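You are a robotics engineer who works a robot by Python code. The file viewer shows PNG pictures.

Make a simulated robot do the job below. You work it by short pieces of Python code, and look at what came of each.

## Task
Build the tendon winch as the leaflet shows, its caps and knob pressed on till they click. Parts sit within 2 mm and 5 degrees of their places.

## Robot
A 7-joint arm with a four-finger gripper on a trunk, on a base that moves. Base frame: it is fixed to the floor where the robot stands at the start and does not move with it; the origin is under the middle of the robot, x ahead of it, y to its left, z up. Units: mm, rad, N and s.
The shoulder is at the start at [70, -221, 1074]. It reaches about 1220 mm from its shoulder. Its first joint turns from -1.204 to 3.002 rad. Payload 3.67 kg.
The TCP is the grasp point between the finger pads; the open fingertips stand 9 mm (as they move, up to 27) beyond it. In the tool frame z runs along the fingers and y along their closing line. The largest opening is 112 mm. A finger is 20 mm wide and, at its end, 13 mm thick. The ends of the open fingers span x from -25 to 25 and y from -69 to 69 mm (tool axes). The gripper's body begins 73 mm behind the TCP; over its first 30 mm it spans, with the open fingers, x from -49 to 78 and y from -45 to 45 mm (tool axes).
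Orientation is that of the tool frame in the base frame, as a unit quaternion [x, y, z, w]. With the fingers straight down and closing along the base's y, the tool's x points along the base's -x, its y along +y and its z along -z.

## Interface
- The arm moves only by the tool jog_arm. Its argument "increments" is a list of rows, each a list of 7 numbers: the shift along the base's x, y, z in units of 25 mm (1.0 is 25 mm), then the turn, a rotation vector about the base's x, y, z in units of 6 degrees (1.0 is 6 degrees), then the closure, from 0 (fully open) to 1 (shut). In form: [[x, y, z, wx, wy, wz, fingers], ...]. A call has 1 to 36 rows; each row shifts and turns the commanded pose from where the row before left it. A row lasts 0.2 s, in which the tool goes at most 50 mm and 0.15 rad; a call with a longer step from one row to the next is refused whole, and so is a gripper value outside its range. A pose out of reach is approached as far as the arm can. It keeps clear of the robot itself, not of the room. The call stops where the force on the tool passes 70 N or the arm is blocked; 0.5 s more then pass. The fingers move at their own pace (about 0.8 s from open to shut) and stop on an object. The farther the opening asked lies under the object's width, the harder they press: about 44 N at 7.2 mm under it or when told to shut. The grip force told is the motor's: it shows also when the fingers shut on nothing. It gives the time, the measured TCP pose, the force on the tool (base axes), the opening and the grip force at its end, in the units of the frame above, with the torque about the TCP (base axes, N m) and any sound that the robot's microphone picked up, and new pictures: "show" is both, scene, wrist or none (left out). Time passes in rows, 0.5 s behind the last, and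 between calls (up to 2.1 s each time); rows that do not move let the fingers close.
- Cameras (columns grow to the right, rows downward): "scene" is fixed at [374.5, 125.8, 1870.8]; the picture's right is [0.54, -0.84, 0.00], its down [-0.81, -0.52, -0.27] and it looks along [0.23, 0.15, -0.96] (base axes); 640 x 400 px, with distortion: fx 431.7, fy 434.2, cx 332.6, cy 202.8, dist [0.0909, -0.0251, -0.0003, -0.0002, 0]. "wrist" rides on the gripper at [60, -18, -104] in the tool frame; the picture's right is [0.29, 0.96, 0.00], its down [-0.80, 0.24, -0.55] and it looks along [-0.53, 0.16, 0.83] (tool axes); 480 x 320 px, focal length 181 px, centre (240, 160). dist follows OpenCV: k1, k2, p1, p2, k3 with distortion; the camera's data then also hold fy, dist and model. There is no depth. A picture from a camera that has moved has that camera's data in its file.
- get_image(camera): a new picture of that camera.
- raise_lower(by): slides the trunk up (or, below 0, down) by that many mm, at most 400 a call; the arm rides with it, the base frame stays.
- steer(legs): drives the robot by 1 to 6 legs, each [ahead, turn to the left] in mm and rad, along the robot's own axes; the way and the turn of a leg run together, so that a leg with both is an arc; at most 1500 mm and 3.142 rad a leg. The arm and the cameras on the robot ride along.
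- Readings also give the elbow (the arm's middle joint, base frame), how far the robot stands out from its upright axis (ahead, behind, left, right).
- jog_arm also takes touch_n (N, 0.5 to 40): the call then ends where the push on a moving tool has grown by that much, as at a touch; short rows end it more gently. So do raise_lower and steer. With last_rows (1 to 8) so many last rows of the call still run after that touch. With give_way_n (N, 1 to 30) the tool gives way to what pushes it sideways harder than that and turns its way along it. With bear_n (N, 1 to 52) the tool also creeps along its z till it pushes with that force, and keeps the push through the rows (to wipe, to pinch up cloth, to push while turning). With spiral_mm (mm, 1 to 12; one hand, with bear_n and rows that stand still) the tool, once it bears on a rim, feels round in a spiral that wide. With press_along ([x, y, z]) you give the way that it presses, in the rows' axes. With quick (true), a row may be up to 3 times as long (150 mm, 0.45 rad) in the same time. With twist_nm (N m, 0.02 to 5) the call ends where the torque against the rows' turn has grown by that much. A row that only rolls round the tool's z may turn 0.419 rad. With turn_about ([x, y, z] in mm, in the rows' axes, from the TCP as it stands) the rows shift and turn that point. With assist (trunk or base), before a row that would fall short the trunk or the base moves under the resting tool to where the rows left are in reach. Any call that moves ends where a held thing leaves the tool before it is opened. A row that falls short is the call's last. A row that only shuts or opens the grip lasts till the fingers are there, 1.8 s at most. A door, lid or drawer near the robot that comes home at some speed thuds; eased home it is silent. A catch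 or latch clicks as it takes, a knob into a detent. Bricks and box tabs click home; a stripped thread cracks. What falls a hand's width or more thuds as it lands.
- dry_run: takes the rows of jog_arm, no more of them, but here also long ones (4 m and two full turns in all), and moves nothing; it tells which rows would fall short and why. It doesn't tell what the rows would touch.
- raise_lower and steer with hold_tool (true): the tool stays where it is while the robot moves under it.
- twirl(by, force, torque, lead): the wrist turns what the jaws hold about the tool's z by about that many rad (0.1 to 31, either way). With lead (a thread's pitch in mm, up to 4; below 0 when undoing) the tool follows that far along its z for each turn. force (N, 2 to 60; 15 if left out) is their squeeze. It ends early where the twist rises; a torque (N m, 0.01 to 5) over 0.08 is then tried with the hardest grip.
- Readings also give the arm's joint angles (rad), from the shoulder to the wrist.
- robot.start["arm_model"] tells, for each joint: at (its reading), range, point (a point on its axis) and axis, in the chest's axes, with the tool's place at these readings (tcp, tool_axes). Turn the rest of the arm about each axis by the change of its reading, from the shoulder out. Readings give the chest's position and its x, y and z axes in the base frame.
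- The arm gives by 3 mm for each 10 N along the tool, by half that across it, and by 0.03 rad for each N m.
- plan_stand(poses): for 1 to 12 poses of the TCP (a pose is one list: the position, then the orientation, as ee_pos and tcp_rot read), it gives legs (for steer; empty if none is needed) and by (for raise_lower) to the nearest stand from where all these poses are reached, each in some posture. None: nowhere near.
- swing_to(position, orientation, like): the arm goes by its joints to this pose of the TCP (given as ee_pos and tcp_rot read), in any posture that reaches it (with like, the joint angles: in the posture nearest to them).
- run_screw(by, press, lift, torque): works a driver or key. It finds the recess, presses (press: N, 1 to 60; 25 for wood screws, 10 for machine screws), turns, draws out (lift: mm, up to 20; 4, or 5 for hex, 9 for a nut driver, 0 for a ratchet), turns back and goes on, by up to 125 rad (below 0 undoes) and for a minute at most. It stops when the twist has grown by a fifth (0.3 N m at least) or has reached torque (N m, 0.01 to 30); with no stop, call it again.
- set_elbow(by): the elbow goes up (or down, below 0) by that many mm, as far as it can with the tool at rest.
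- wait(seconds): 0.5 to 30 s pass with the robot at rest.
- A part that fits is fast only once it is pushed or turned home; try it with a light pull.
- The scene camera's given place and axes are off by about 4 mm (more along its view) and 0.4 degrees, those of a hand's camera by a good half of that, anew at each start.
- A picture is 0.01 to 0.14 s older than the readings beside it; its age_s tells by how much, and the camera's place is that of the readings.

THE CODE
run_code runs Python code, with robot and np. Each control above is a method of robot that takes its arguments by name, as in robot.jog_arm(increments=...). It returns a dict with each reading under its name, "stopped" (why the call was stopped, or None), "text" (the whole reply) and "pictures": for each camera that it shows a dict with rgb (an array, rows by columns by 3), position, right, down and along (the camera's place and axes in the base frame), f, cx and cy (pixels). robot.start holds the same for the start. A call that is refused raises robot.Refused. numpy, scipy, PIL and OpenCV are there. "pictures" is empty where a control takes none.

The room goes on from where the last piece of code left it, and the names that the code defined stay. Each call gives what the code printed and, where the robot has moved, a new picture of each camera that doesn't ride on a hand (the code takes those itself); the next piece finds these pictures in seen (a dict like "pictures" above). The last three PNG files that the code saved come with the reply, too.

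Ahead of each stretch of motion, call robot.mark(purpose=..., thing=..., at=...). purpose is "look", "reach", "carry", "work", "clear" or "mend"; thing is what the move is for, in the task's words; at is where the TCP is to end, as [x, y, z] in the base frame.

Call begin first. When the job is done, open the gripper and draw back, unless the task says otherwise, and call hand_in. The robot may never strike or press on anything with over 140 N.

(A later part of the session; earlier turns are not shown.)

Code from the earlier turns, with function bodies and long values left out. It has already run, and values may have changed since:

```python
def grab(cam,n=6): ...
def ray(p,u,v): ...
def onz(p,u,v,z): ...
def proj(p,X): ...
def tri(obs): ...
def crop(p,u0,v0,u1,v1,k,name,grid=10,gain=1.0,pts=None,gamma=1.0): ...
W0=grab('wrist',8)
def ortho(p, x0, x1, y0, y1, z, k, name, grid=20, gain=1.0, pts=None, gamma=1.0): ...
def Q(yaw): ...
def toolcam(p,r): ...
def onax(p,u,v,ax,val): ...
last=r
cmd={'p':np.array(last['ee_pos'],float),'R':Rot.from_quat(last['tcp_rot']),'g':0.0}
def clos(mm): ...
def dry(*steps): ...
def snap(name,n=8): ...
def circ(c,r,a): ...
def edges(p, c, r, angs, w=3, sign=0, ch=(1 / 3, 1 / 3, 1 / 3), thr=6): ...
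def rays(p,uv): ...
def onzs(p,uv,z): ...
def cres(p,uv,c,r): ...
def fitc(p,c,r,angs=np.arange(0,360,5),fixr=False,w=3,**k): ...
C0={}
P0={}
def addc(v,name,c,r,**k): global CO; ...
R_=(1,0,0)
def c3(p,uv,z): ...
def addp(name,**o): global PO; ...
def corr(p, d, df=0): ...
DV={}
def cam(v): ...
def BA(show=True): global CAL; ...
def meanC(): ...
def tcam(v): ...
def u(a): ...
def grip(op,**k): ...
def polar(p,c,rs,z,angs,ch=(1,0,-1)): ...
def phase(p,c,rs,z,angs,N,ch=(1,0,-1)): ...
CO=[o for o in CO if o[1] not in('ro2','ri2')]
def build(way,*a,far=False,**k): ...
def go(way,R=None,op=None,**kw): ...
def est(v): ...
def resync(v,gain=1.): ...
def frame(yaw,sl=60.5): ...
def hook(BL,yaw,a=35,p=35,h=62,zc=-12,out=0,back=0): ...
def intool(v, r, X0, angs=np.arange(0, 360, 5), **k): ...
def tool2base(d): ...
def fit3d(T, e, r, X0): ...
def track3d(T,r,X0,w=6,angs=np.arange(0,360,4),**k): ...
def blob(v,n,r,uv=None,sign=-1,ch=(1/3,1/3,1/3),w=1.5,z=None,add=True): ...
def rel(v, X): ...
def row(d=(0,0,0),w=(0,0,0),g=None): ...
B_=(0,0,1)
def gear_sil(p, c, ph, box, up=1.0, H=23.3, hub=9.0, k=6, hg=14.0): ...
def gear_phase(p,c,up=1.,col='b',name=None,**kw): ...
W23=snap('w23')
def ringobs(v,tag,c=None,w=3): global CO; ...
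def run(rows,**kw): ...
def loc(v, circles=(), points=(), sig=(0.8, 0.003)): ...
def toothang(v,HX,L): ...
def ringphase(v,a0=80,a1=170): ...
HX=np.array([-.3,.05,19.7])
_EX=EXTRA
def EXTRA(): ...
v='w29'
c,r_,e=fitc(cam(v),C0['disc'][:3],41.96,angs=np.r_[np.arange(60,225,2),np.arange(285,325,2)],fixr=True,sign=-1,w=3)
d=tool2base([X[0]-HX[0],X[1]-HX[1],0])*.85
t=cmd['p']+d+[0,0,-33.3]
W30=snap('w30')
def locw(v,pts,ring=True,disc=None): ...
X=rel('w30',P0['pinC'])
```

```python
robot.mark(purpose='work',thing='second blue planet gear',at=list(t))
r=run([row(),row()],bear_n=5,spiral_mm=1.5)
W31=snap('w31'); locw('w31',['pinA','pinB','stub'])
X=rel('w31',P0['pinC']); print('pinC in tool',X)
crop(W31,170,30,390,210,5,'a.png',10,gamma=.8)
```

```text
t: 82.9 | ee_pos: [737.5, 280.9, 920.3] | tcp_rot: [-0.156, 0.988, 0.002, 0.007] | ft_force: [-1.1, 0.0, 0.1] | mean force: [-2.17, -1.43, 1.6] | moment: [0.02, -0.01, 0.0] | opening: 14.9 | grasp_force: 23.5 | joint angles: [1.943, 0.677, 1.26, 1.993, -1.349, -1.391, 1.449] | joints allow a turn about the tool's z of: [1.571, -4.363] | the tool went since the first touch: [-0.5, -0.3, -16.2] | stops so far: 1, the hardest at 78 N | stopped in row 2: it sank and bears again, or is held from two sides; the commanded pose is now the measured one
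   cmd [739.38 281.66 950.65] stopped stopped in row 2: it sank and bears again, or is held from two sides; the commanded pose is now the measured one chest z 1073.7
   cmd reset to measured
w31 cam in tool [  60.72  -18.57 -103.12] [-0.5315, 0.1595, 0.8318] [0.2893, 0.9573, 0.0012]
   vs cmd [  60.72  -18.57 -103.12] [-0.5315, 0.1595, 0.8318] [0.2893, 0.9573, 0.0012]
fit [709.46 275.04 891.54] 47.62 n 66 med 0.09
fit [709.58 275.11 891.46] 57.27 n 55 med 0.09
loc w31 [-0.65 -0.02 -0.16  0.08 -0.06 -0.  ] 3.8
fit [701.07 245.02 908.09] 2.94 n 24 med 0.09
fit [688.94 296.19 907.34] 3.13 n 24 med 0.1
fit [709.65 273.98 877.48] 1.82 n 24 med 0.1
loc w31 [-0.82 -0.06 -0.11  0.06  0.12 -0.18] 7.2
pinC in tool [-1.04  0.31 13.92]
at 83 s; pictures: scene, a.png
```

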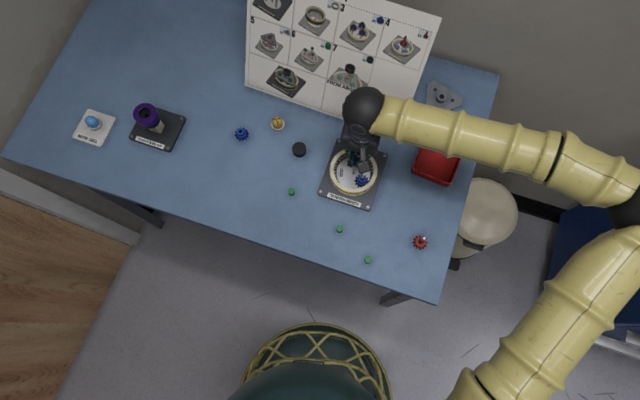

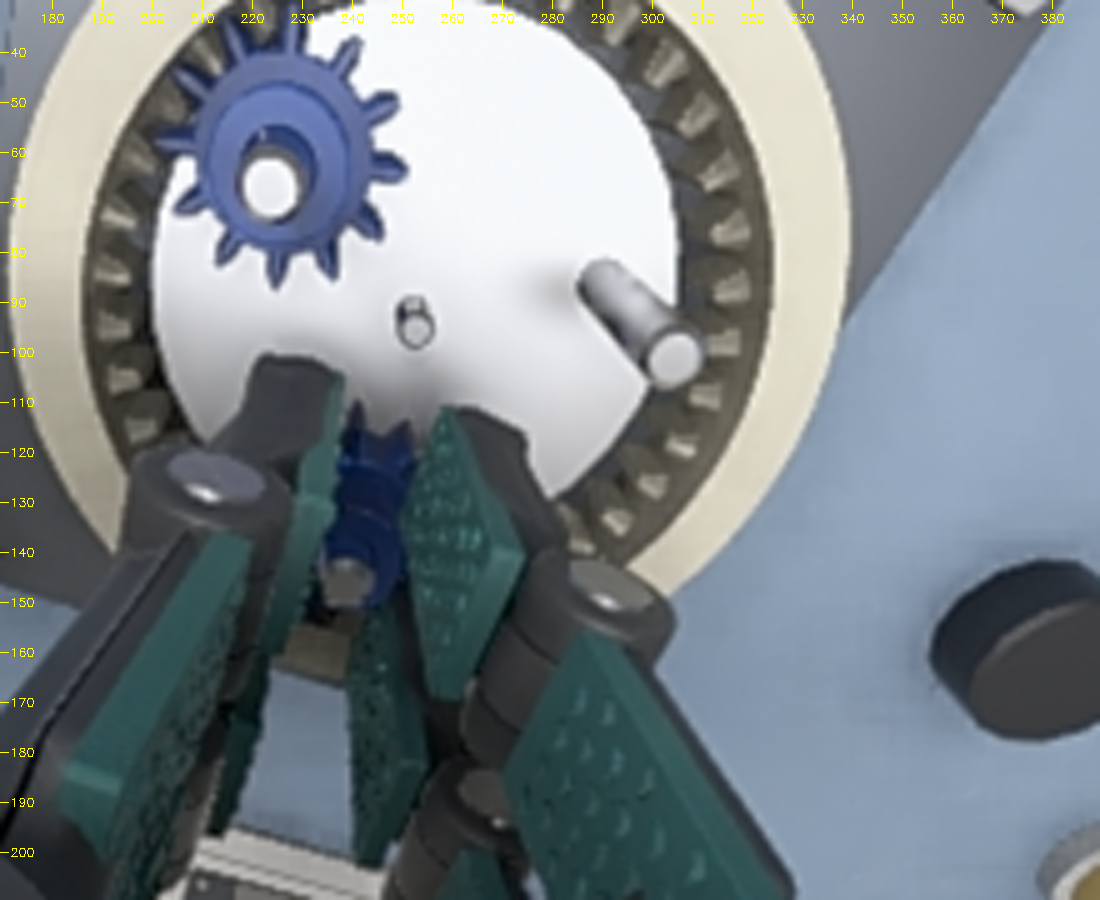

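```python
t=cmd['p']+[0,0,34]
robot.mark(purpose='clear',thing='second blue planet gear',at=list(t))
grip(32)
W32=snap('w32'); locw('w32',['pinA','pinB','stub'])
for z in (890,892,894,898): print(z,end=' '); gear_phase(cam('w32'),np.r_[P0['pinC'][:2],z])
crop(W32,170,30,350,190,7,'a.png',10,gamma=.8,pts=proj(cam('w32'),np.vstack([circ(np.r_[P0['pinC'][:2],891.5],9,np.arange(0,360,15)),P0['pinC']])))
```

```text
t: 83.5 | ee_pos: [736.2, 279.8, 921.5] | tcp_rot: [-0.156, 0.988, 0.002, 0.007] | ft_force: [-0.4, -0.3, 1.7] | mean force: [-0.28, 0.37, 1.76] | moment: [-0.02, -0.01, 0.02] | opening: 32.1 | grasp_force: 0.1 | joint angles: [1.944, 0.677, 1.26, 1.993, -1.349, -1.391, 1.449] | joints allow a turn about the tool's z of: [1.571, -4.363] | stops so far: 1, the hardest at 78 N
   cmd [737.5 280.9 920.3] stopped None chest z 1073.8
w32 cam in tool [  59.06  -18.27 -102.4 ] [-0.5319, 0.1592, 0.8317] [0.2893, 0.9573, 0.0017]
   vs cmd [  60.61  -18.91 -103.62] [-0.5319, 0.1592, 0.8317] [0.2893, 0.9573, 0.0017]
fit [709.76 274.14 891.57] 47.62 n 72 med 0.1
fit [709.84 274.19 891.36] 57.27 n 55 med 0.09
loc w32 [ 0.03  0.1  -0.03 -0.    0.08  0.05] 4.5
fit [700.84 245.9  908.09] 2.94 n 24 med 0.09
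fit [688.67 297.07 907.34] 3.09 n 24 med 0.18
fit [709.32 274.72 877.48] 1.78 n 24 med 0.08
loc w32 [-0.81 -0.28  0.01 -0.22  0.69 -0.06] 27.9
890 phase 25.1 argmin 25.0 172.0 238.5
892 phase 25.4 argmin 25.0 154.2 250.6
894 phase 25.7 argmin 25.0 167.5 271.3
898 phase 26.4 argmin 26.0 272.4 323.7
at 83 s; pictures: scene, a.png
```

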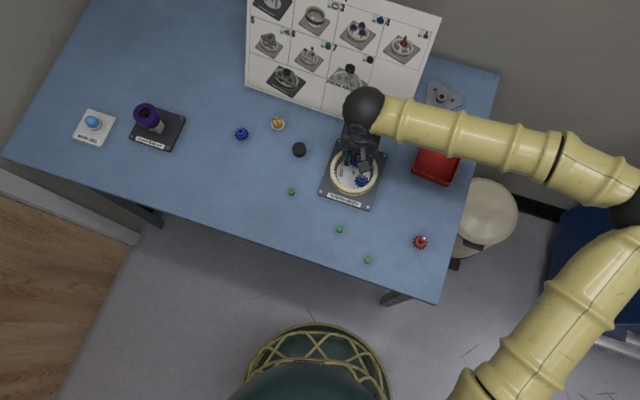

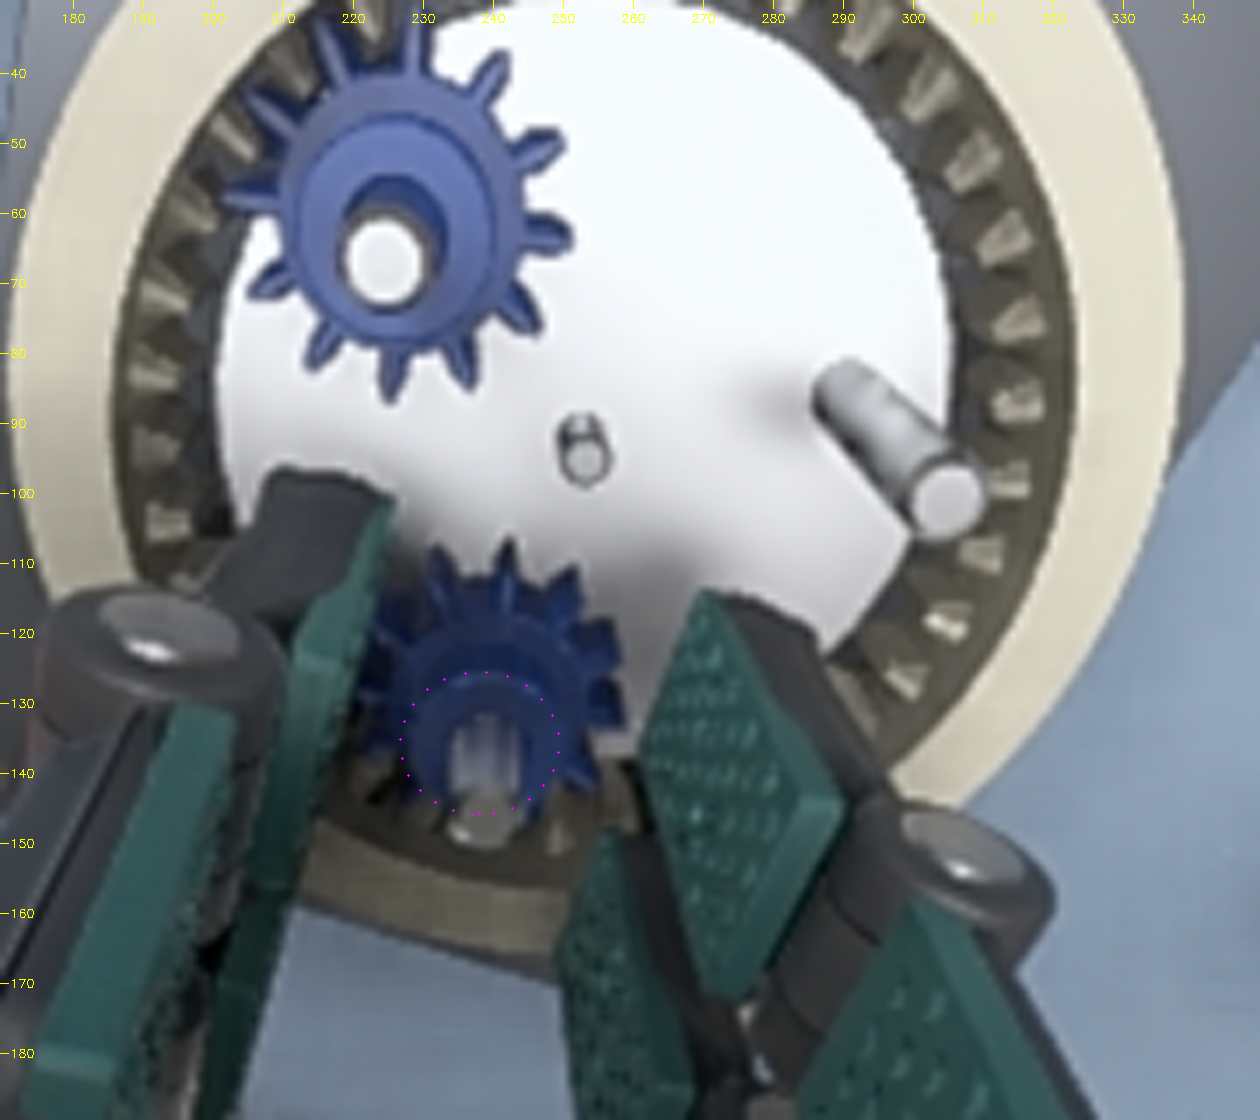

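```python
t=np.r_[P0['pl3'][:2],918.]; assert np.linalg.norm(t-[647,566,918])<3
robot.mark(purpose='reach',thing='third blue planet gear',at=list(t))
go([cmd['p']+[0,0,48],t+[5,-30,38],t],Q(15),32,blend=22,rspan=(.2,.9))
W33=snap('w33'); 
blob('w33','pl3',4.1,sign=1,ch=B_,w=3); blob('w33','knob',17,sign=0,ch=R_,w=3)
MC=meanC(); BA(False); print(P0['pl3'],P0['knob'],DV['w33'])
ph3=gear_phase(cam('w33'),P0['pl3'],name='b.png')
X=rel('w33',P0['pl3']); print(X); resync('w33',.6)
crop(W33,0,40,330,240,4,'a.png',10,gamma=.7)
```

```text
t: 86.9 | ee_pos: [646.6, 566.9, 917.5] | tcp_rot: [-0.133, 0.991, -0.001, 0.0] | ft_force: [-0.8, -0.7, 0.3] | moment: [-0.01, -0.01, 0.02] | opening: 32.1 | grasp_force: 0.0 | joint angles: [1.868, 0.105, 1.321, 1.499, -1.257, -1.386, 1.571] | joints allow a turn about the tool's z of: [1.92, -4.538] | stops so far: 1, the hardest at 78 N
   cmd [646.84 565.98 918.  ] stopped None chest z 1073.9
w33 cam in tool [  61.7   -19.53 -103.25] [-0.5307, 0.1604, 0.8321] [0.2889, 0.9574, -0.0003]
   vs cmd [  61.57  -18.68 -102.8 ] [-0.5297, 0.1614, 0.8326] [0.2937, 0.9559, 0.0015]
fit [646.19 565.79 879.72] 4.12 n 24 med 0.11
fit [690.15 418.97 873.95] 16.83 n 18 med 0.33
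[646.6  566.27 879.23] [690.11 419.81 874.16] [ 0.12  0.23  0.36 -0.06  0.07  0.  ]
phase 13.8 argmin 14.0 26.3 154.3
[-0.43 -0.2  38.44]
resync [-0.64  0.45 -0.36] [-0.1  -0.03  0.29]
at 87 s; pictures: scene, b.png, a.png
```

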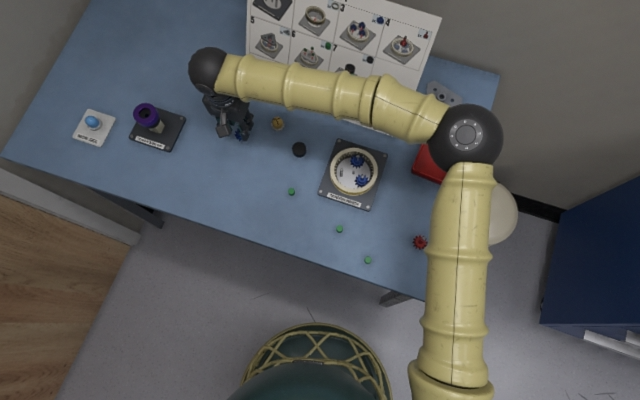

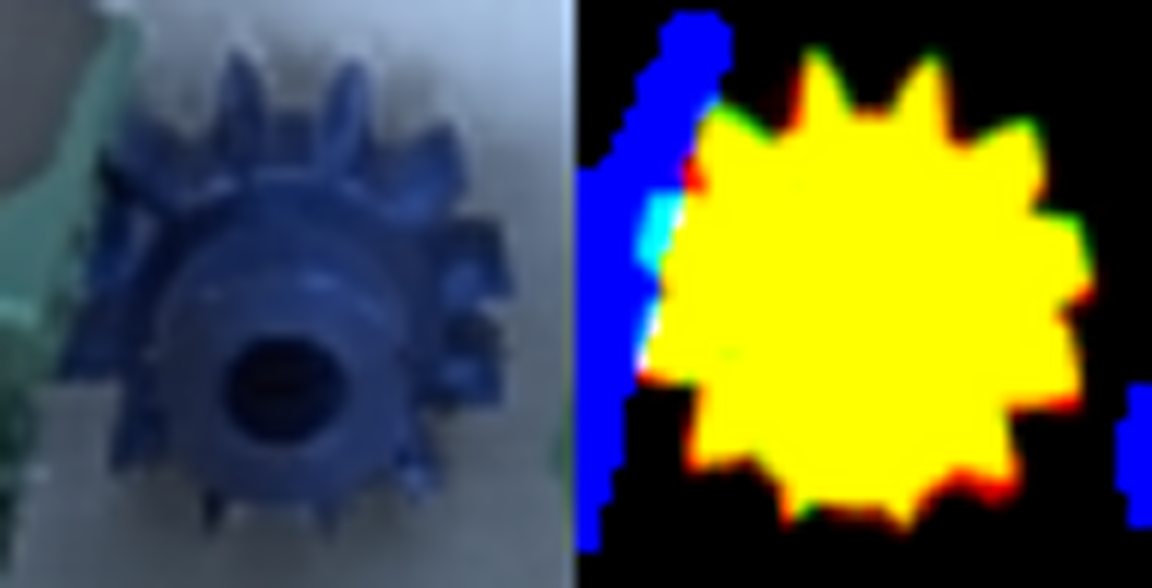

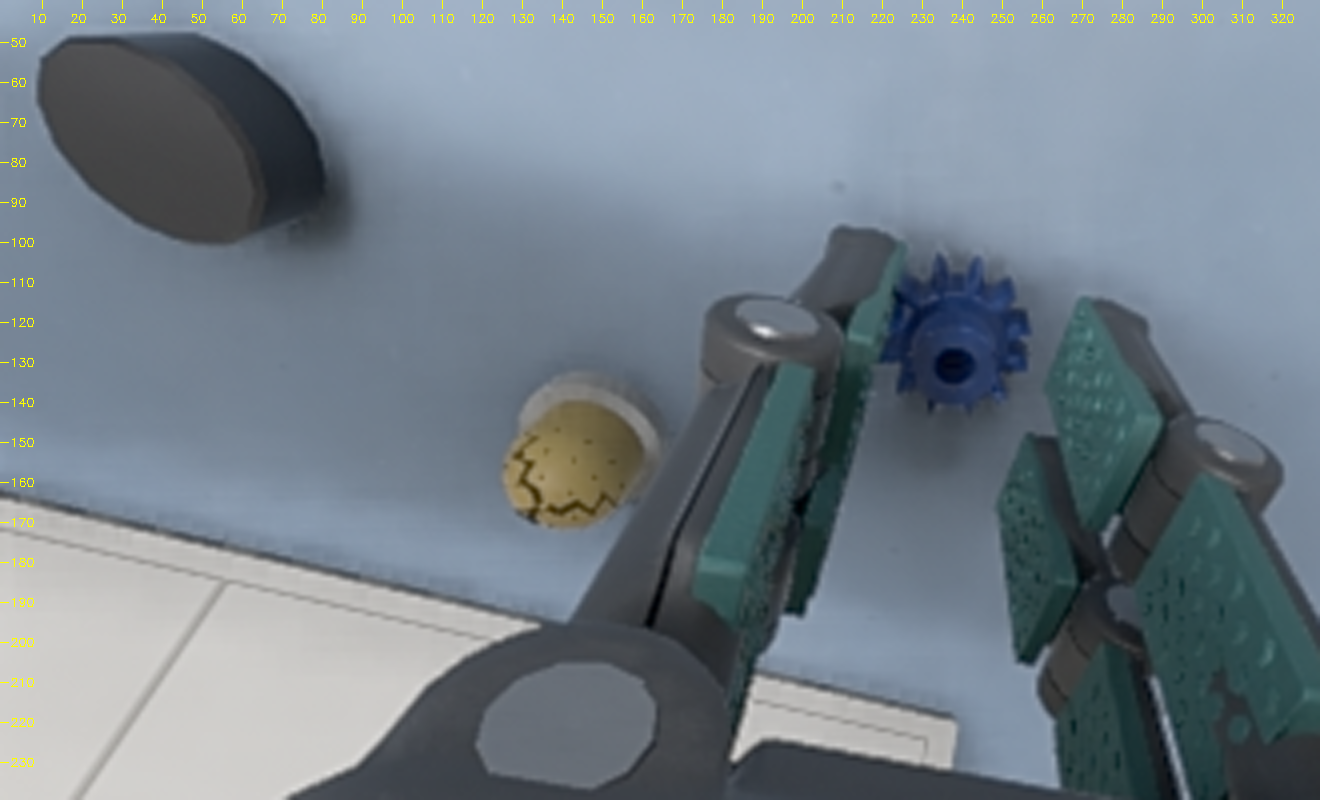

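```python
w=cam('w33'); X=rel('w33',onz(w,*proj(w,P0['pl3'])[0],880.8)); print(X); assert np.abs(X[:2]).max()<3 and 34<X[2]<41
d=tool2base([X[0]+.2,X[1],0])*.85; t=cmd['p']+[d[0],d[1],-(X[2]-20)]
robot.mark(purpose='reach',thing='third blue planet gear',at=list(t))
r=go([t],vmax=7,touch_n=4)
if not r['stopped']: grip(10)
W34=snap('w34'); X,_,e=fitc(tcam('w34'),[0,0,19.7],4.1,sign=1,ch=B_,w=3)
crop(W34,200,90,290,170,12,'a.png',10,gamma=.6,pts=e)
c,_,_=fitc(cam('w32'),C0['rwo'][:3],47.6,fixr=True,sign=1,ch=B_); print([phase(cam('w32'),c,[44,45,46],879.8,np.arange(a0,a1,.25),36,ch=(1,0,0)) for a0,a1 in [(100,170),(60,220),(280,330)]])
```

```text
[ 0.27 -0.4  36.87]
t: 88.2 | ee_pos: [647.6, 564.8, 901.4] | tcp_rot: [-0.133, 0.991, 0.0, 0.0] | ft_force: [0.6, -0.4, 0.9] | moment: [-0.02, 0.0, 0.0] | opening: 32.1 | grasp_force: 0.0 | joint angles: [1.857, 0.101, 1.302, 1.503, -1.265, -1.361, 1.574] | joints allow a turn about the tool's z of: [1.92, -4.538] | stops so far: 1, the hardest at 78 N
   cmd [646.16 565.81 900.92] stopped None chest z 1073.9
t: 89.3 | ee_pos: [647.8, 567.1, 902.3] | tcp_rot: [-0.131, 0.991, 0.001, 0.0] | ft_force: [-0.2, 0.7, 3.0] | mean force: [0.01, 0.27, 1.77] | moment: [0.0, -0.03, -0.01] | opening: 14.4 | grasp_force: 24.2 | joint angles: [1.85, 0.103, 1.312, 1.501, -1.271, -1.37, 1.581] | joints allow a turn about the tool's z of: [1.92, -4.538] | stops so far: 1, the hardest at 78 N
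   cmd [646.16 565.81 900.92] stopped None chest z 1073.9
w34 cam in tool [  61.79  -19.41 -102.35] [-0.531, 0.1568, 0.8328] [0.2866, 0.958, 0.0024]
   vs cmd [  59.94  -18.79 -103.66] [-0.5315, 0.1583, 0.8321] [0.2847, 0.9586, -0.0005]
fit [-0.49 -0.24 19.7 ] 4.44 n 60 med 0.2
fit [709.65 274.22 891.62] 47.6 n 59 med 0.11
[(np.float64(2.95), np.float64(16.31)), (np.float64(2.89), np.float64(14.54)), (np.float64(3.1), np.float64(11.06))]
at 89 s; pictures: scene, a.png
```

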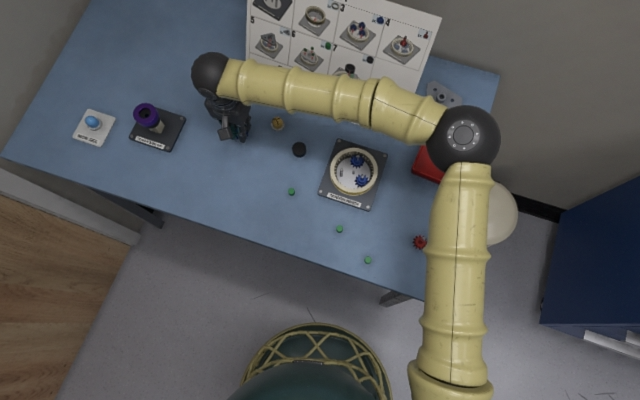

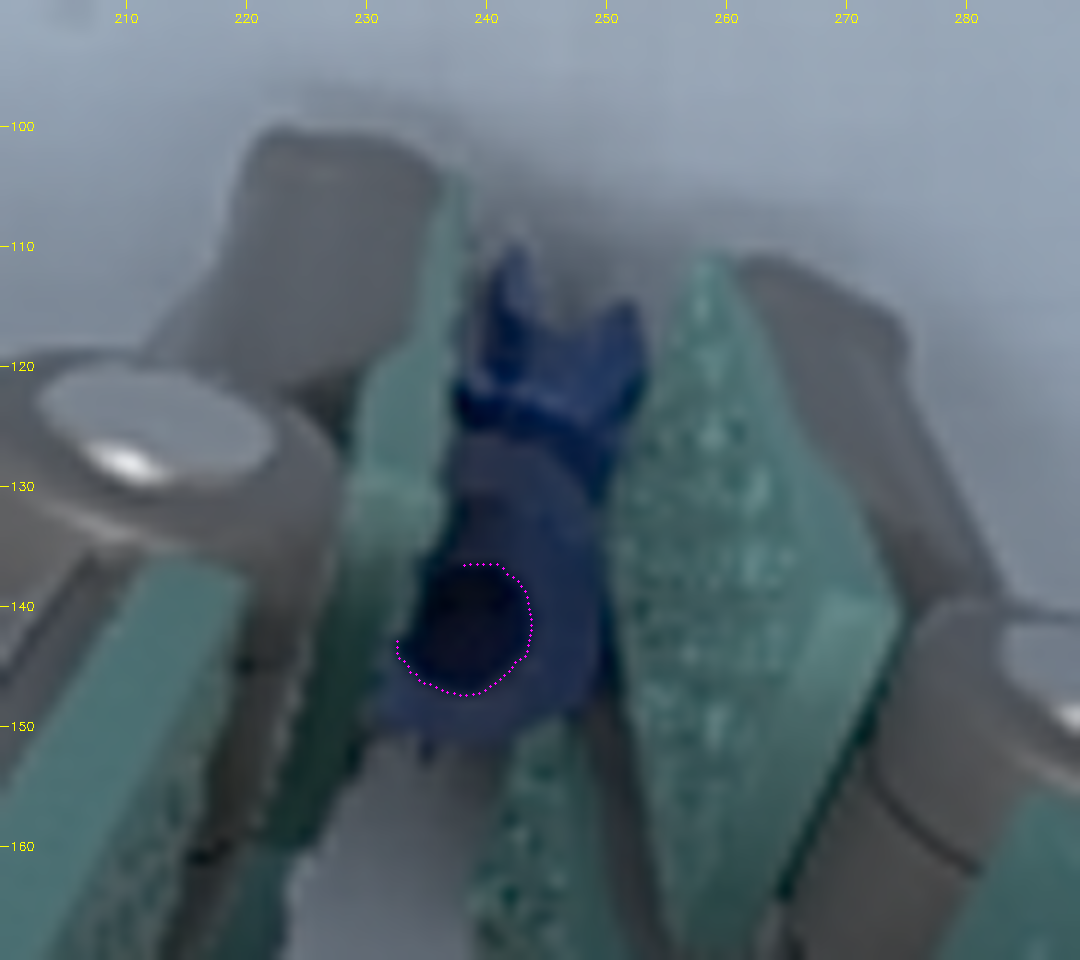

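```python
HX=np.array([-.45,.1,19.7])
th=toothang('w34',HX,[((242.6,110.2),43),((252,114.6),43),((234.8,153),30.7)]); print(th)
psi=(26.5+th-0.1)%30; print(psi); assert 14<psi<28
t=np.r_[P0['pinB'][:2],954.5]-Q(psi).apply([HX[0],HX[1],0]); assert np.linalg.norm(t-[688.5,295.5,954.5])<2
robot.mark(purpose='carry',thing='third blue planet gear',at=list(t))
go([cmd['p']+[0,0,58],t+[-10,50,20],t+[0,0,14],t],Q(psi),blend=28,vmax=32)
W35=snap('w35'); v='w35'
w=cam(v)
crop(W35,60,0,380,220,5,'a.png',10,gamma=.8,pts=proj(w,np.vstack([circ(C0['rwo'],57.3,np.arange(0,360,10))]+[P0[n] for n in('pinA','pinB','pinC','stub','scr1','scr2','scr3','scr4')])))
locw(v,['pinA','scr1','scr2'],ring=False); X=rel(v,P0['pinB']); print('pinB in tool',X)
```

```text
tooth 16.7 -5.4
tooth 16.8 24.0
tooth 16.8 174.2
24.275610862793243
20.675610862793242
t: 92.9 | ee_pos: [689.0, 294.5, 953.6] | tcp_rot: [-0.179, 0.984, 0.0, 0.001] | ft_force: [0.1, -0.3, -0.5] | moment: [-0.01, 0.0, 0.02] | opening: 14.4 | grasp_force: 24.1 | joint angles: [1.977, 0.635, 1.307, 2.037, -1.286, -1.415, 1.485] | joints allow a turn about the tool's z of: [1.571, -4.538] | stops so far: 1, the hardest at 78 N
   cmd [688.36 295.33 954.5 ] stopped None chest z 1074.4
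w35 cam in tool [  61.03  -19.09 -102.81] [-0.5285, 0.1616, 0.8334] [0.2896, 0.9572, -0.0019]
   vs cmd [  60.95  -20.   -101.8 ] [-0.5303, 0.1608, 0.8324] [0.2886, 0.9575, -0.001]
fit [699.14 246.19 908.11] 3.58 n 19 med 0.12
fit [654.89 199.3  868.82] 4.03 n 19 med 0.14
fit [626.29 315.91 868.66] 4.02 n 24 med 0.11
loc w35 [-0.97  0.7  -0.58 -0.14 -0.07  0.09] 6.3
pinB in tool [ 0.06  2.02 46.97]
at 93 s; pictures: scene, a.png
```

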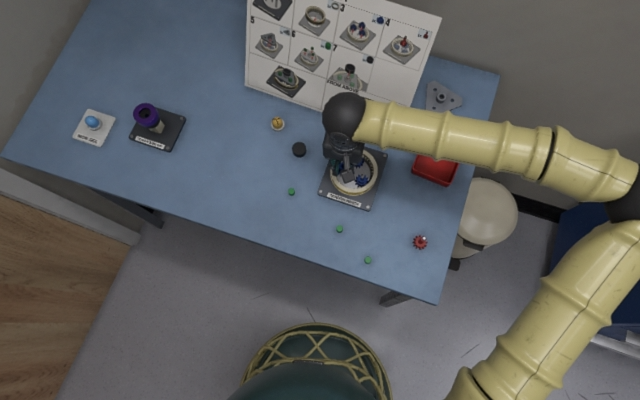

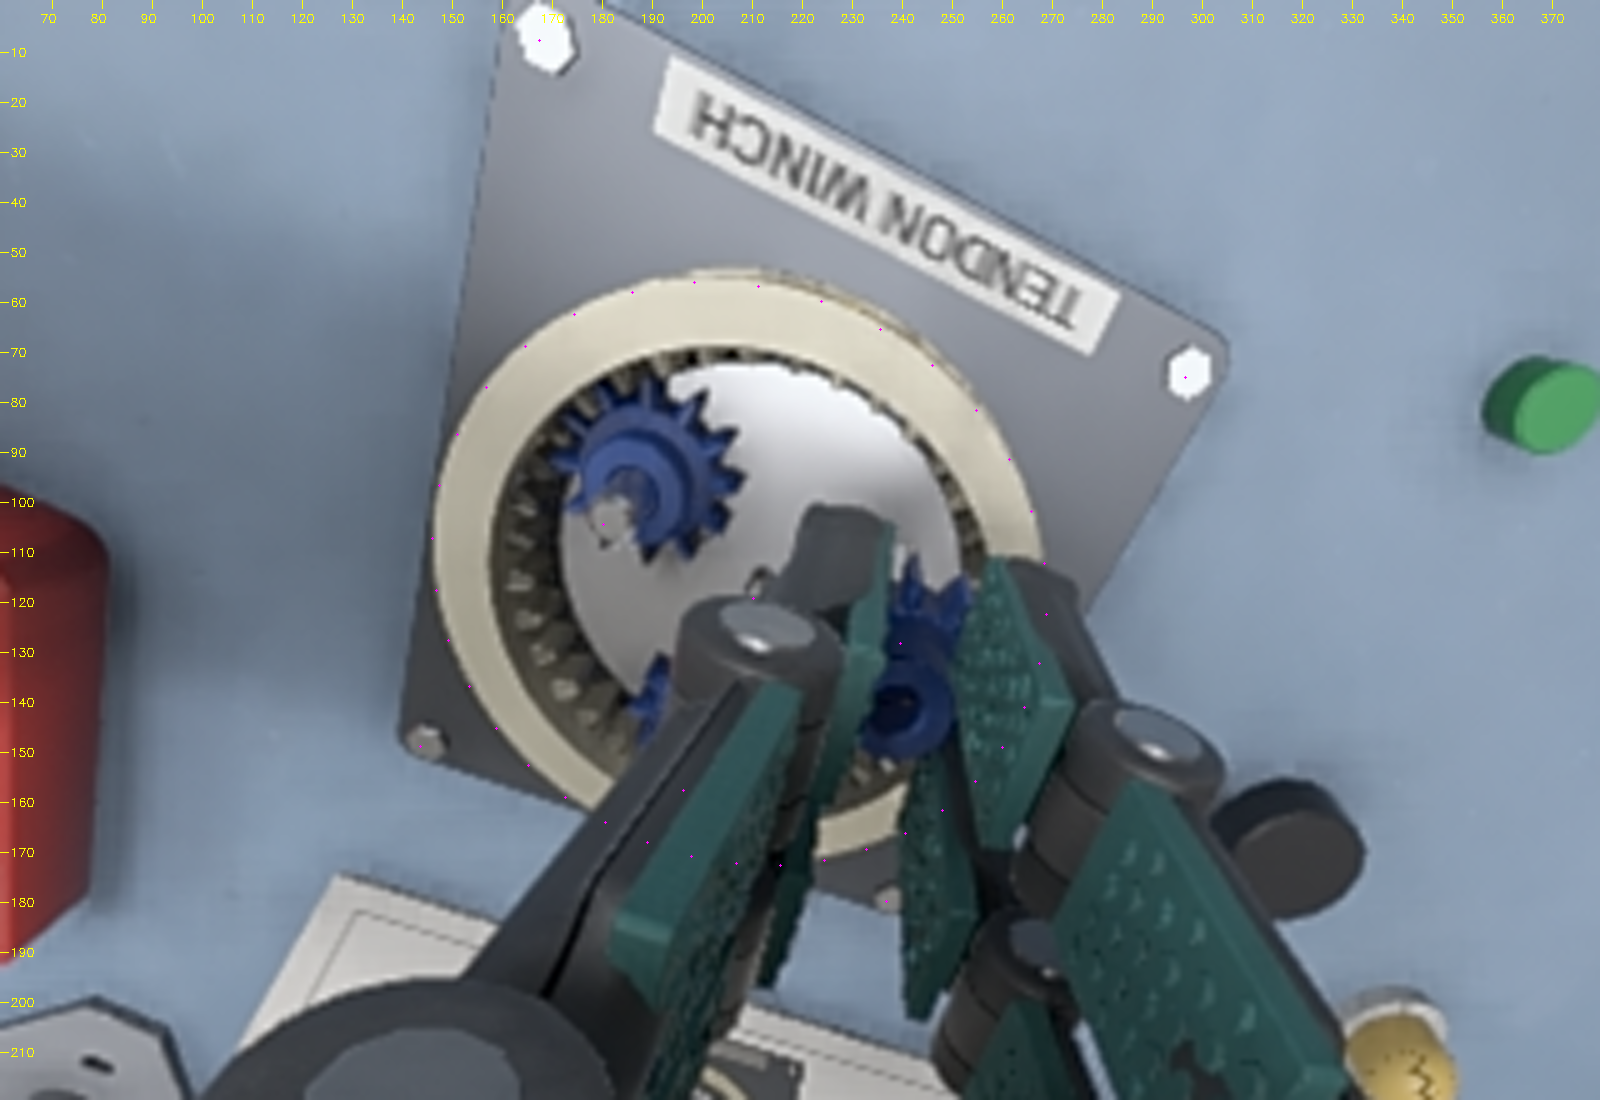

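```python
locw('w32',['pinA','pinB','stub'],ring=False)
for nm,sg in (('i',1),('o',-1)):
    c,_,e=fitc(cam('w32'),C0['rw'+nm][:3],C0['rw'+nm][3],sign=sg,ch=(0,0,1) if nm=='i' else (.5,0,.5),w=3); C0['rx'+nm]=np.r_[c,C0['rw'+nm][3]]
C=[]
for nm,sg in (('i',1),('o',-1)):
    c,_,e=fitc(cam(v),C0['rx'+nm][:3],C0['rx'+nm][3],fixr=True,sign=sg,ch=(0,0,1) if nm=='i' else (.5,0,.5),w=3); C.append((C0['rx'+nm],e))
P=[(P0[n],blob(v,n,4,add=False)[0]) for n in('scr1','scr2','scr4')]
loc(v,C,P); X=rel(v,P0['pinB']); print('pinB in tool',X); assert np.abs(X[:2]).max()<2.6
d=tool2base([X[0]-HX[0],X[1]-HX[1],0])*.9; d[2]=0; t=cmd['p']+d+[0,0,-(X[2]+P0['pinB'][2]-891.5-30)]
robot.mark(purpose='carry',thing='third blue planet gear',at=list(t))
r=go([cmd['p']+d+[0,0,-.8],t],vmax=3.5,touch_n=9,blend=.5)
W36=snap('w36')
crop(W36,130,30,350,210,5,'a.png',10,gamma=.8)
```

```text
fit [700.8  245.7  908.11] 2.93 n 24 med 0.09
fit [688.65 296.78 907.36] 3.08 n 24 med 0.18
fit [709.29 274.47 877.51] 1.77 n 24 med 0.05
loc w32 [-0.64 -0.44  0.43 -0.01  0.01 -0.24] 2.0
fit [709.9  273.3  891.55] 47.38 n 59 med 0.1
fit [709.92 273.28 891.59] 56.84 n 45 med 0.1
fit [710.31 273.28 891.36] 47.61 n 54 med 0.1
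fit [710.28 273.29 891.68] 57.25 n 48 med 0.1
fit [655.92 198.54 868.82] 4.05 n 19 med 0.16
fit [627.3  315.75 868.66] 4.03 n 24 med 0.1
fit [791.88 231.96 868.64] 4.0 n 20 med 0.12
loc w35 [-0.54  0.13 -0.69 -0.31 -0.17  0.03] 7.3
pinB in tool [-0.28  1.86 46.86]
t: 96.2 | ee_pos: [686.7, 295.8, 921.7] | tcp_rot: [-0.179, 0.984, 0.0, 0.001] | ft_force: [-0.1, -2.4, -0.2] | moment: [-0.07, 0.03, 0.02] | opening: 14.4 | grasp_force: 24.3 | joint angles: [1.948, 0.627, 1.278, 2.046, -1.326, -1.381, 1.499] | joints allow a turn about the tool's z of: [2.618, -4.538] | stops so far: 1, the hardest at 78 N
   cmd [687.66 296.76 921.79] stopped None chest z 1072.7
w36 cam in tool [  59.38  -19.82 -103.61] [-0.5303, 0.1613, 0.8323] [0.2902, 0.957, -0.0005]
   vs cmd [  60.84  -20.29 -103.41] [-0.5321, 0.1605, 0.8313] [0.2892, 0.9573, 0.0004]
at 96 s; pictures: scene, a.png
```

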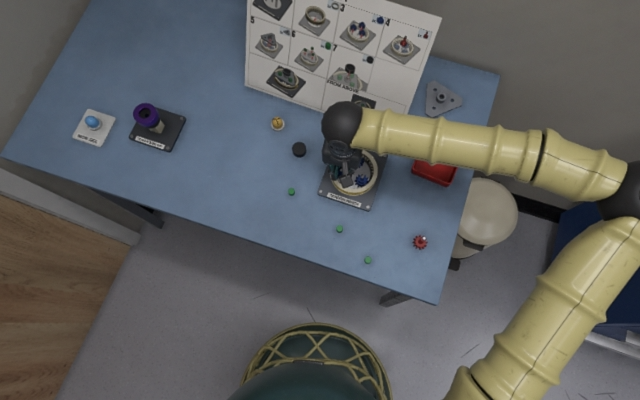

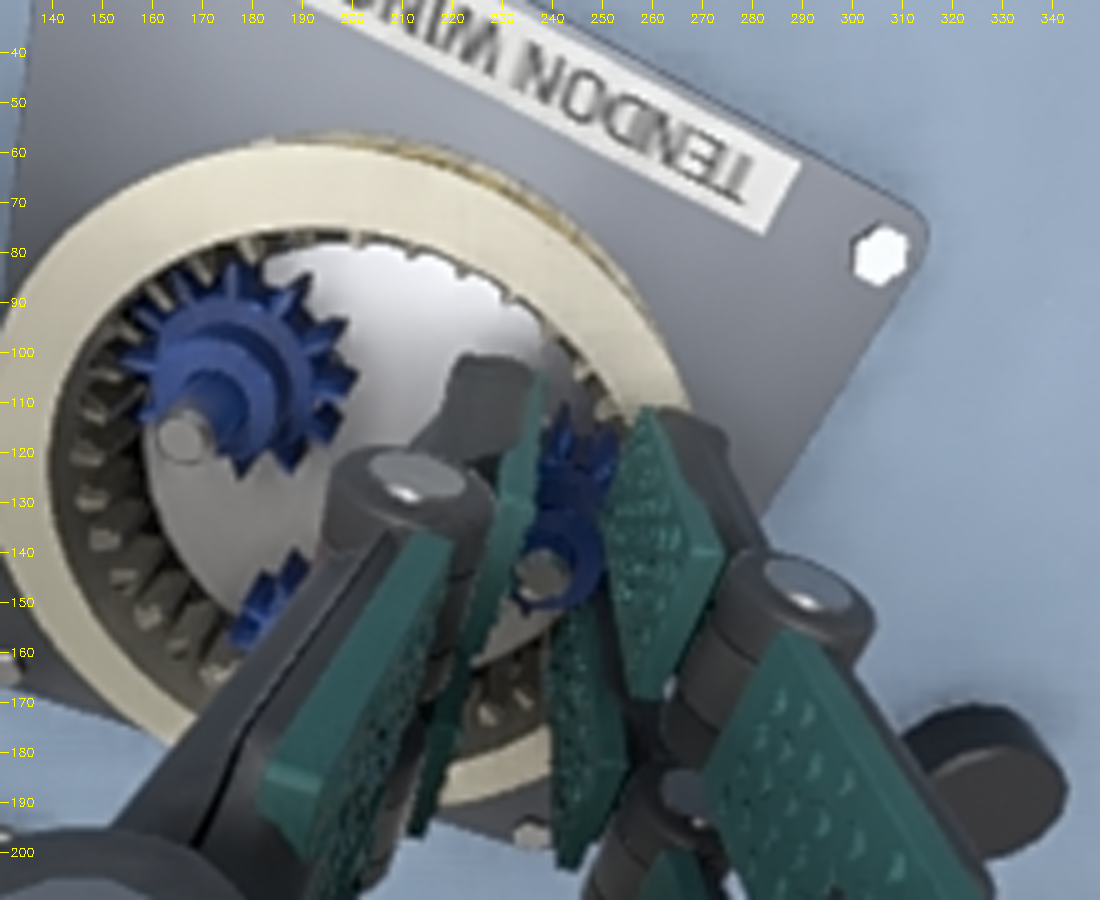

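```python
robot.mark(purpose='clear',thing='third blue planet gear',at=list(cmd['p']+[0,0,34]))
grip(32)
W37=snap('w37'); locw('w37',['scr2','scr4'],ring=False)
for z in (890,892,894,898): print(z,end=' '); gear_phase(cam('w37'),np.r_[P0['pinB'][:2],z])
gear_phase(cam('w37'),np.r_[P0['pinA'][:2],891.5])
crop(W37,130,50,290,190,7,'a.png',10,gamma=.8,pts=proj(cam('w37'),np.vstack([circ(np.r_[P0[n][:2],891.5],9,np.arange(0,360,15)) for n in('pinA','pinB')])))
sc=cam('s0')
print('suntop',tri([(sc,423.6,237.7),(cam('w0'),290.3,91.7)]))
for n,a,b in [('cap1',(367.6,259.3),(343.2,48.6)),('cap2',(339,228.2),(372.8,76.6))]: print(n,tri([(sc,*a),(cam('w0'),*b)]))
print('plate',tri([(sc,441.2,96.2),(cam('w0'),279.7,204.2),(cam('w2'),38.7,188.3)]))
crop(W0,270,70,305,105,24,'b.png',10,gamma=.7)
crop(W23,0,0,160,240,5,'c.png',10)
```

```text
t: 96.7 | ee_pos: [688.9, 295.8, 920.2] | tcp_rot: [-0.179, 0.984, -0.001, 0.001] | ft_force: [0.3, -0.1, 0.7] | mean force: [-0.05, -1.17, -0.1] | moment: [-0.01, -0.01, 0.01] | opening: 31.7 | grasp_force: 0.0 | joint angles: [1.948, 0.625, 1.278, 2.042, -1.326, -1.381, 1.497] | joints allow a turn about the tool's z of: [2.618, -4.538] | stops so far: 1, the hardest at 78 N
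   cmd [687.66 296.76 921.79] stopped None chest z 1072.8
w37 cam in tool [  59.38  -16.52 -104.56] [-0.5293, 0.1617, 0.833] [0.2876, 0.9577, -0.0031]
   vs cmd [  58.74  -17.55 -102.91] [-0.5308, 0.1592, 0.8325] [0.2867, 0.958, -0.0004]
fit [627.47 317.62 868.66] 4.06 n 24 med 0.1
fit [791.09 233.33 868.64] 4.17 n 19 med 0.16
loc w37 [-0.8  -0.63 -0.79  0.1  -0.13 -0.45] 2.8
890 phase 24.9 argmin 25.0 195.9 249.6
892 phase 25.0 argmin 25.0 176.4 264.8
894 phase 25.3 argmin 26.0 189.1 283.1
898 phase 27.0 argmin 27.0 276.1 340.4
phase 29.9 argmin 29.0 353.6 420.2
suntop (array([649.79,  51.98, 913.38]), [np.float64(0.321962854734273), np.float64(0.32196285473446146)])
cap1 (array([547.43, 132.81, 871.09]), [np.float64(0.04342532833019316), np.float64(0.04342532833032677)])
cap2 (array([574.12, 228.03, 869.36]), [np.float64(0.17369369274830251), np.float64(0.17369369274825)])
plate (array([1003.04,  191.17,  875.91]), [np.float64(0.5314326729031054), np.float64(0.4323682136895596), np.float64(0.22915397203426557)])
at 97 s; pictures: scene, a.png, b.png, c.png
```

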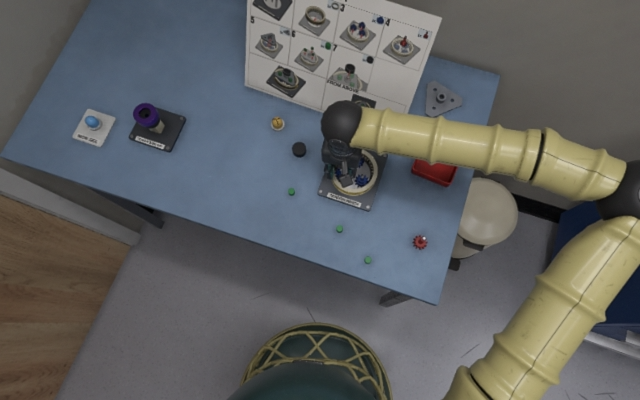

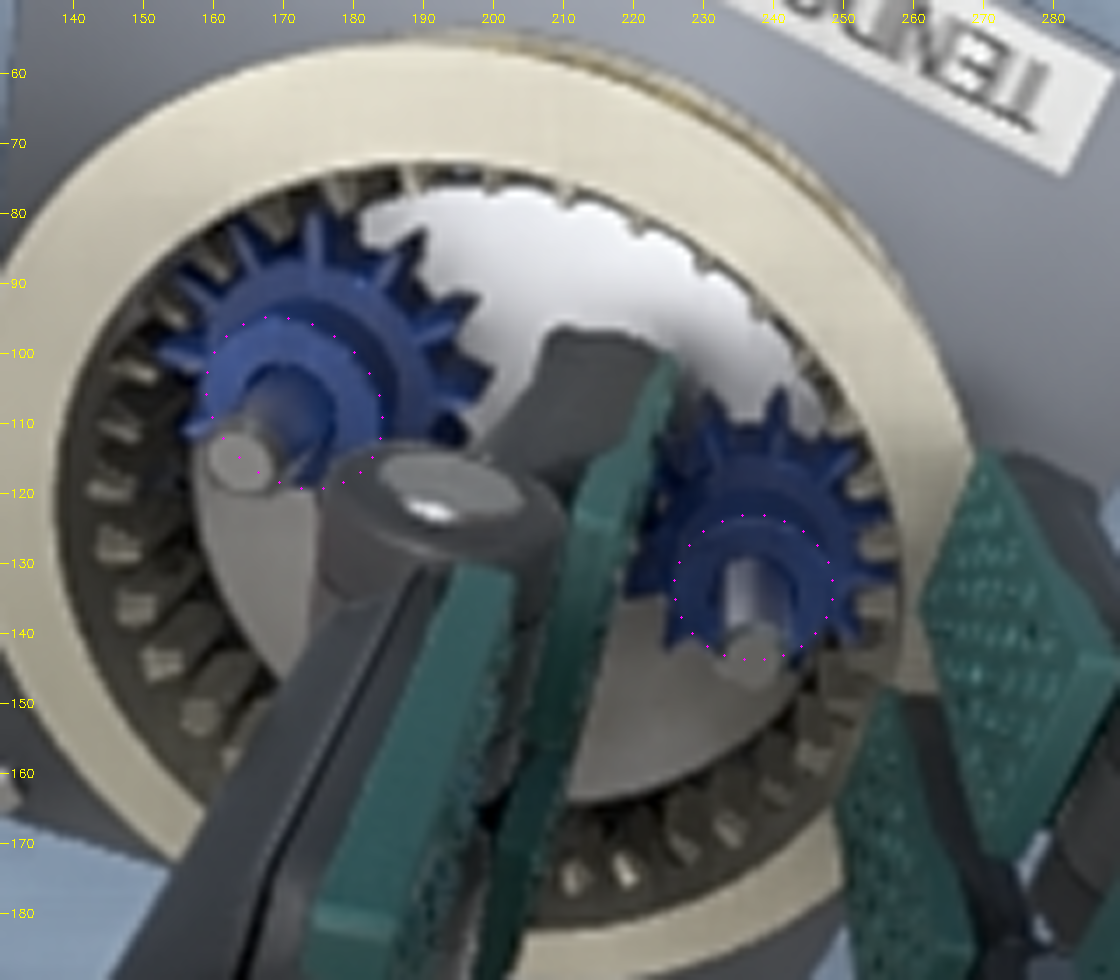

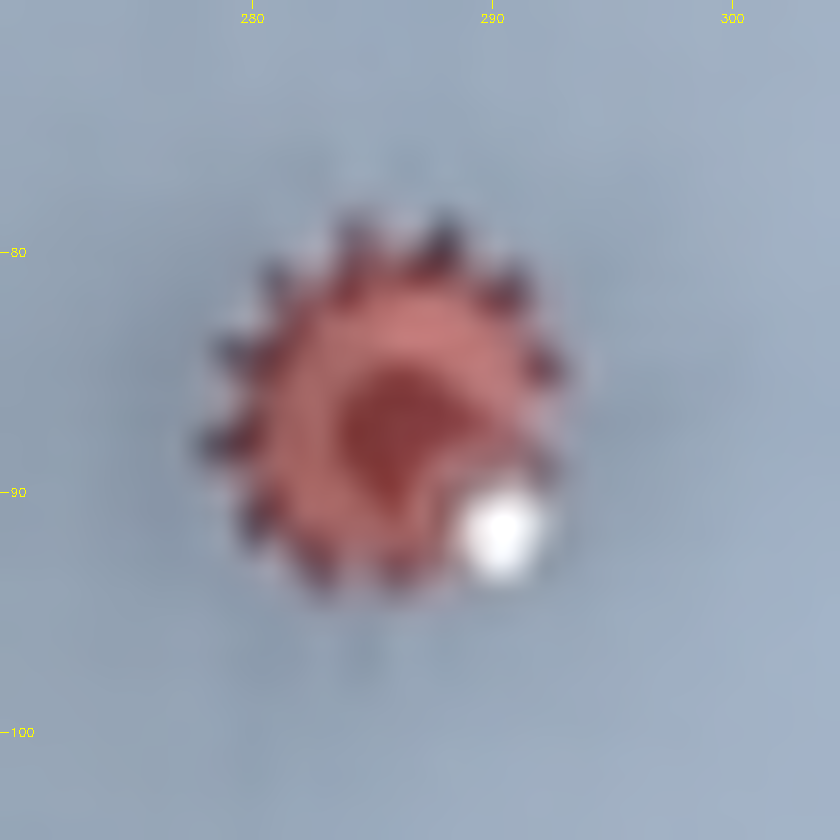

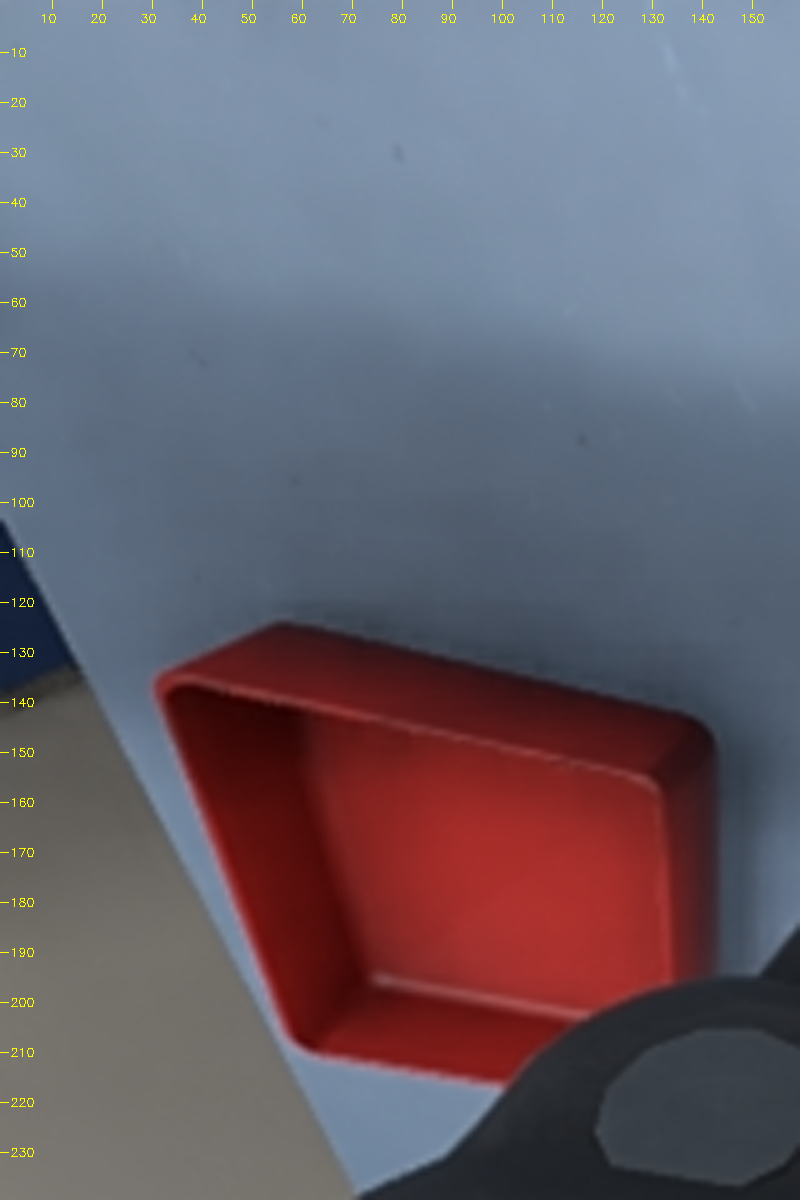

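```python
t=np.array([655,105,955.])
robot.mark(purpose='reach',thing='red sun gear',at=list(t))
go([cmd['p']+[0,0,46],t],Q(8),32,blend=22,rspan=(.2,1))
W38=snap('w38'); print(last['elbow'])
crop(W38,0,0,480,320,3,'a.png',20); crop(W38,130,70,230,150,13,'b.png',10,gamma=.7)
```

```text
t: 99.3 | ee_pos: [654.7, 105.5, 954.2] | tcp_rot: [-0.069, 0.998, 0.001, 0.001] | ft_force: [0.0, 0.3, -0.5] | moment: [-0.03, 0.0, 0.02] | opening: 31.7 | grasp_force: 0.1 | joint angles: [2.084, 1.021, 1.258, 2.375, -1.299, -1.475, 1.676] | joints allow a turn about the tool's z of: [1.396, -4.712] | stops so far: 1, the hardest at 78 N
   cmd [655. 105. 955.] stopped None chest z 1072.9
w38 cam in tool [  60.46  -19.45 -102.07] [-0.5318, 0.158, 0.832] [0.2865, 0.9581, 0.0012]
   vs cmd [  60.94  -19.   -101.1 ] [-0.5338, 0.1587, 0.8306] [0.285, 0.9586, 0.0]
[734.9, -367.0, 1211.0]
at 99 s; pictures: scene, a.png, b.png
```

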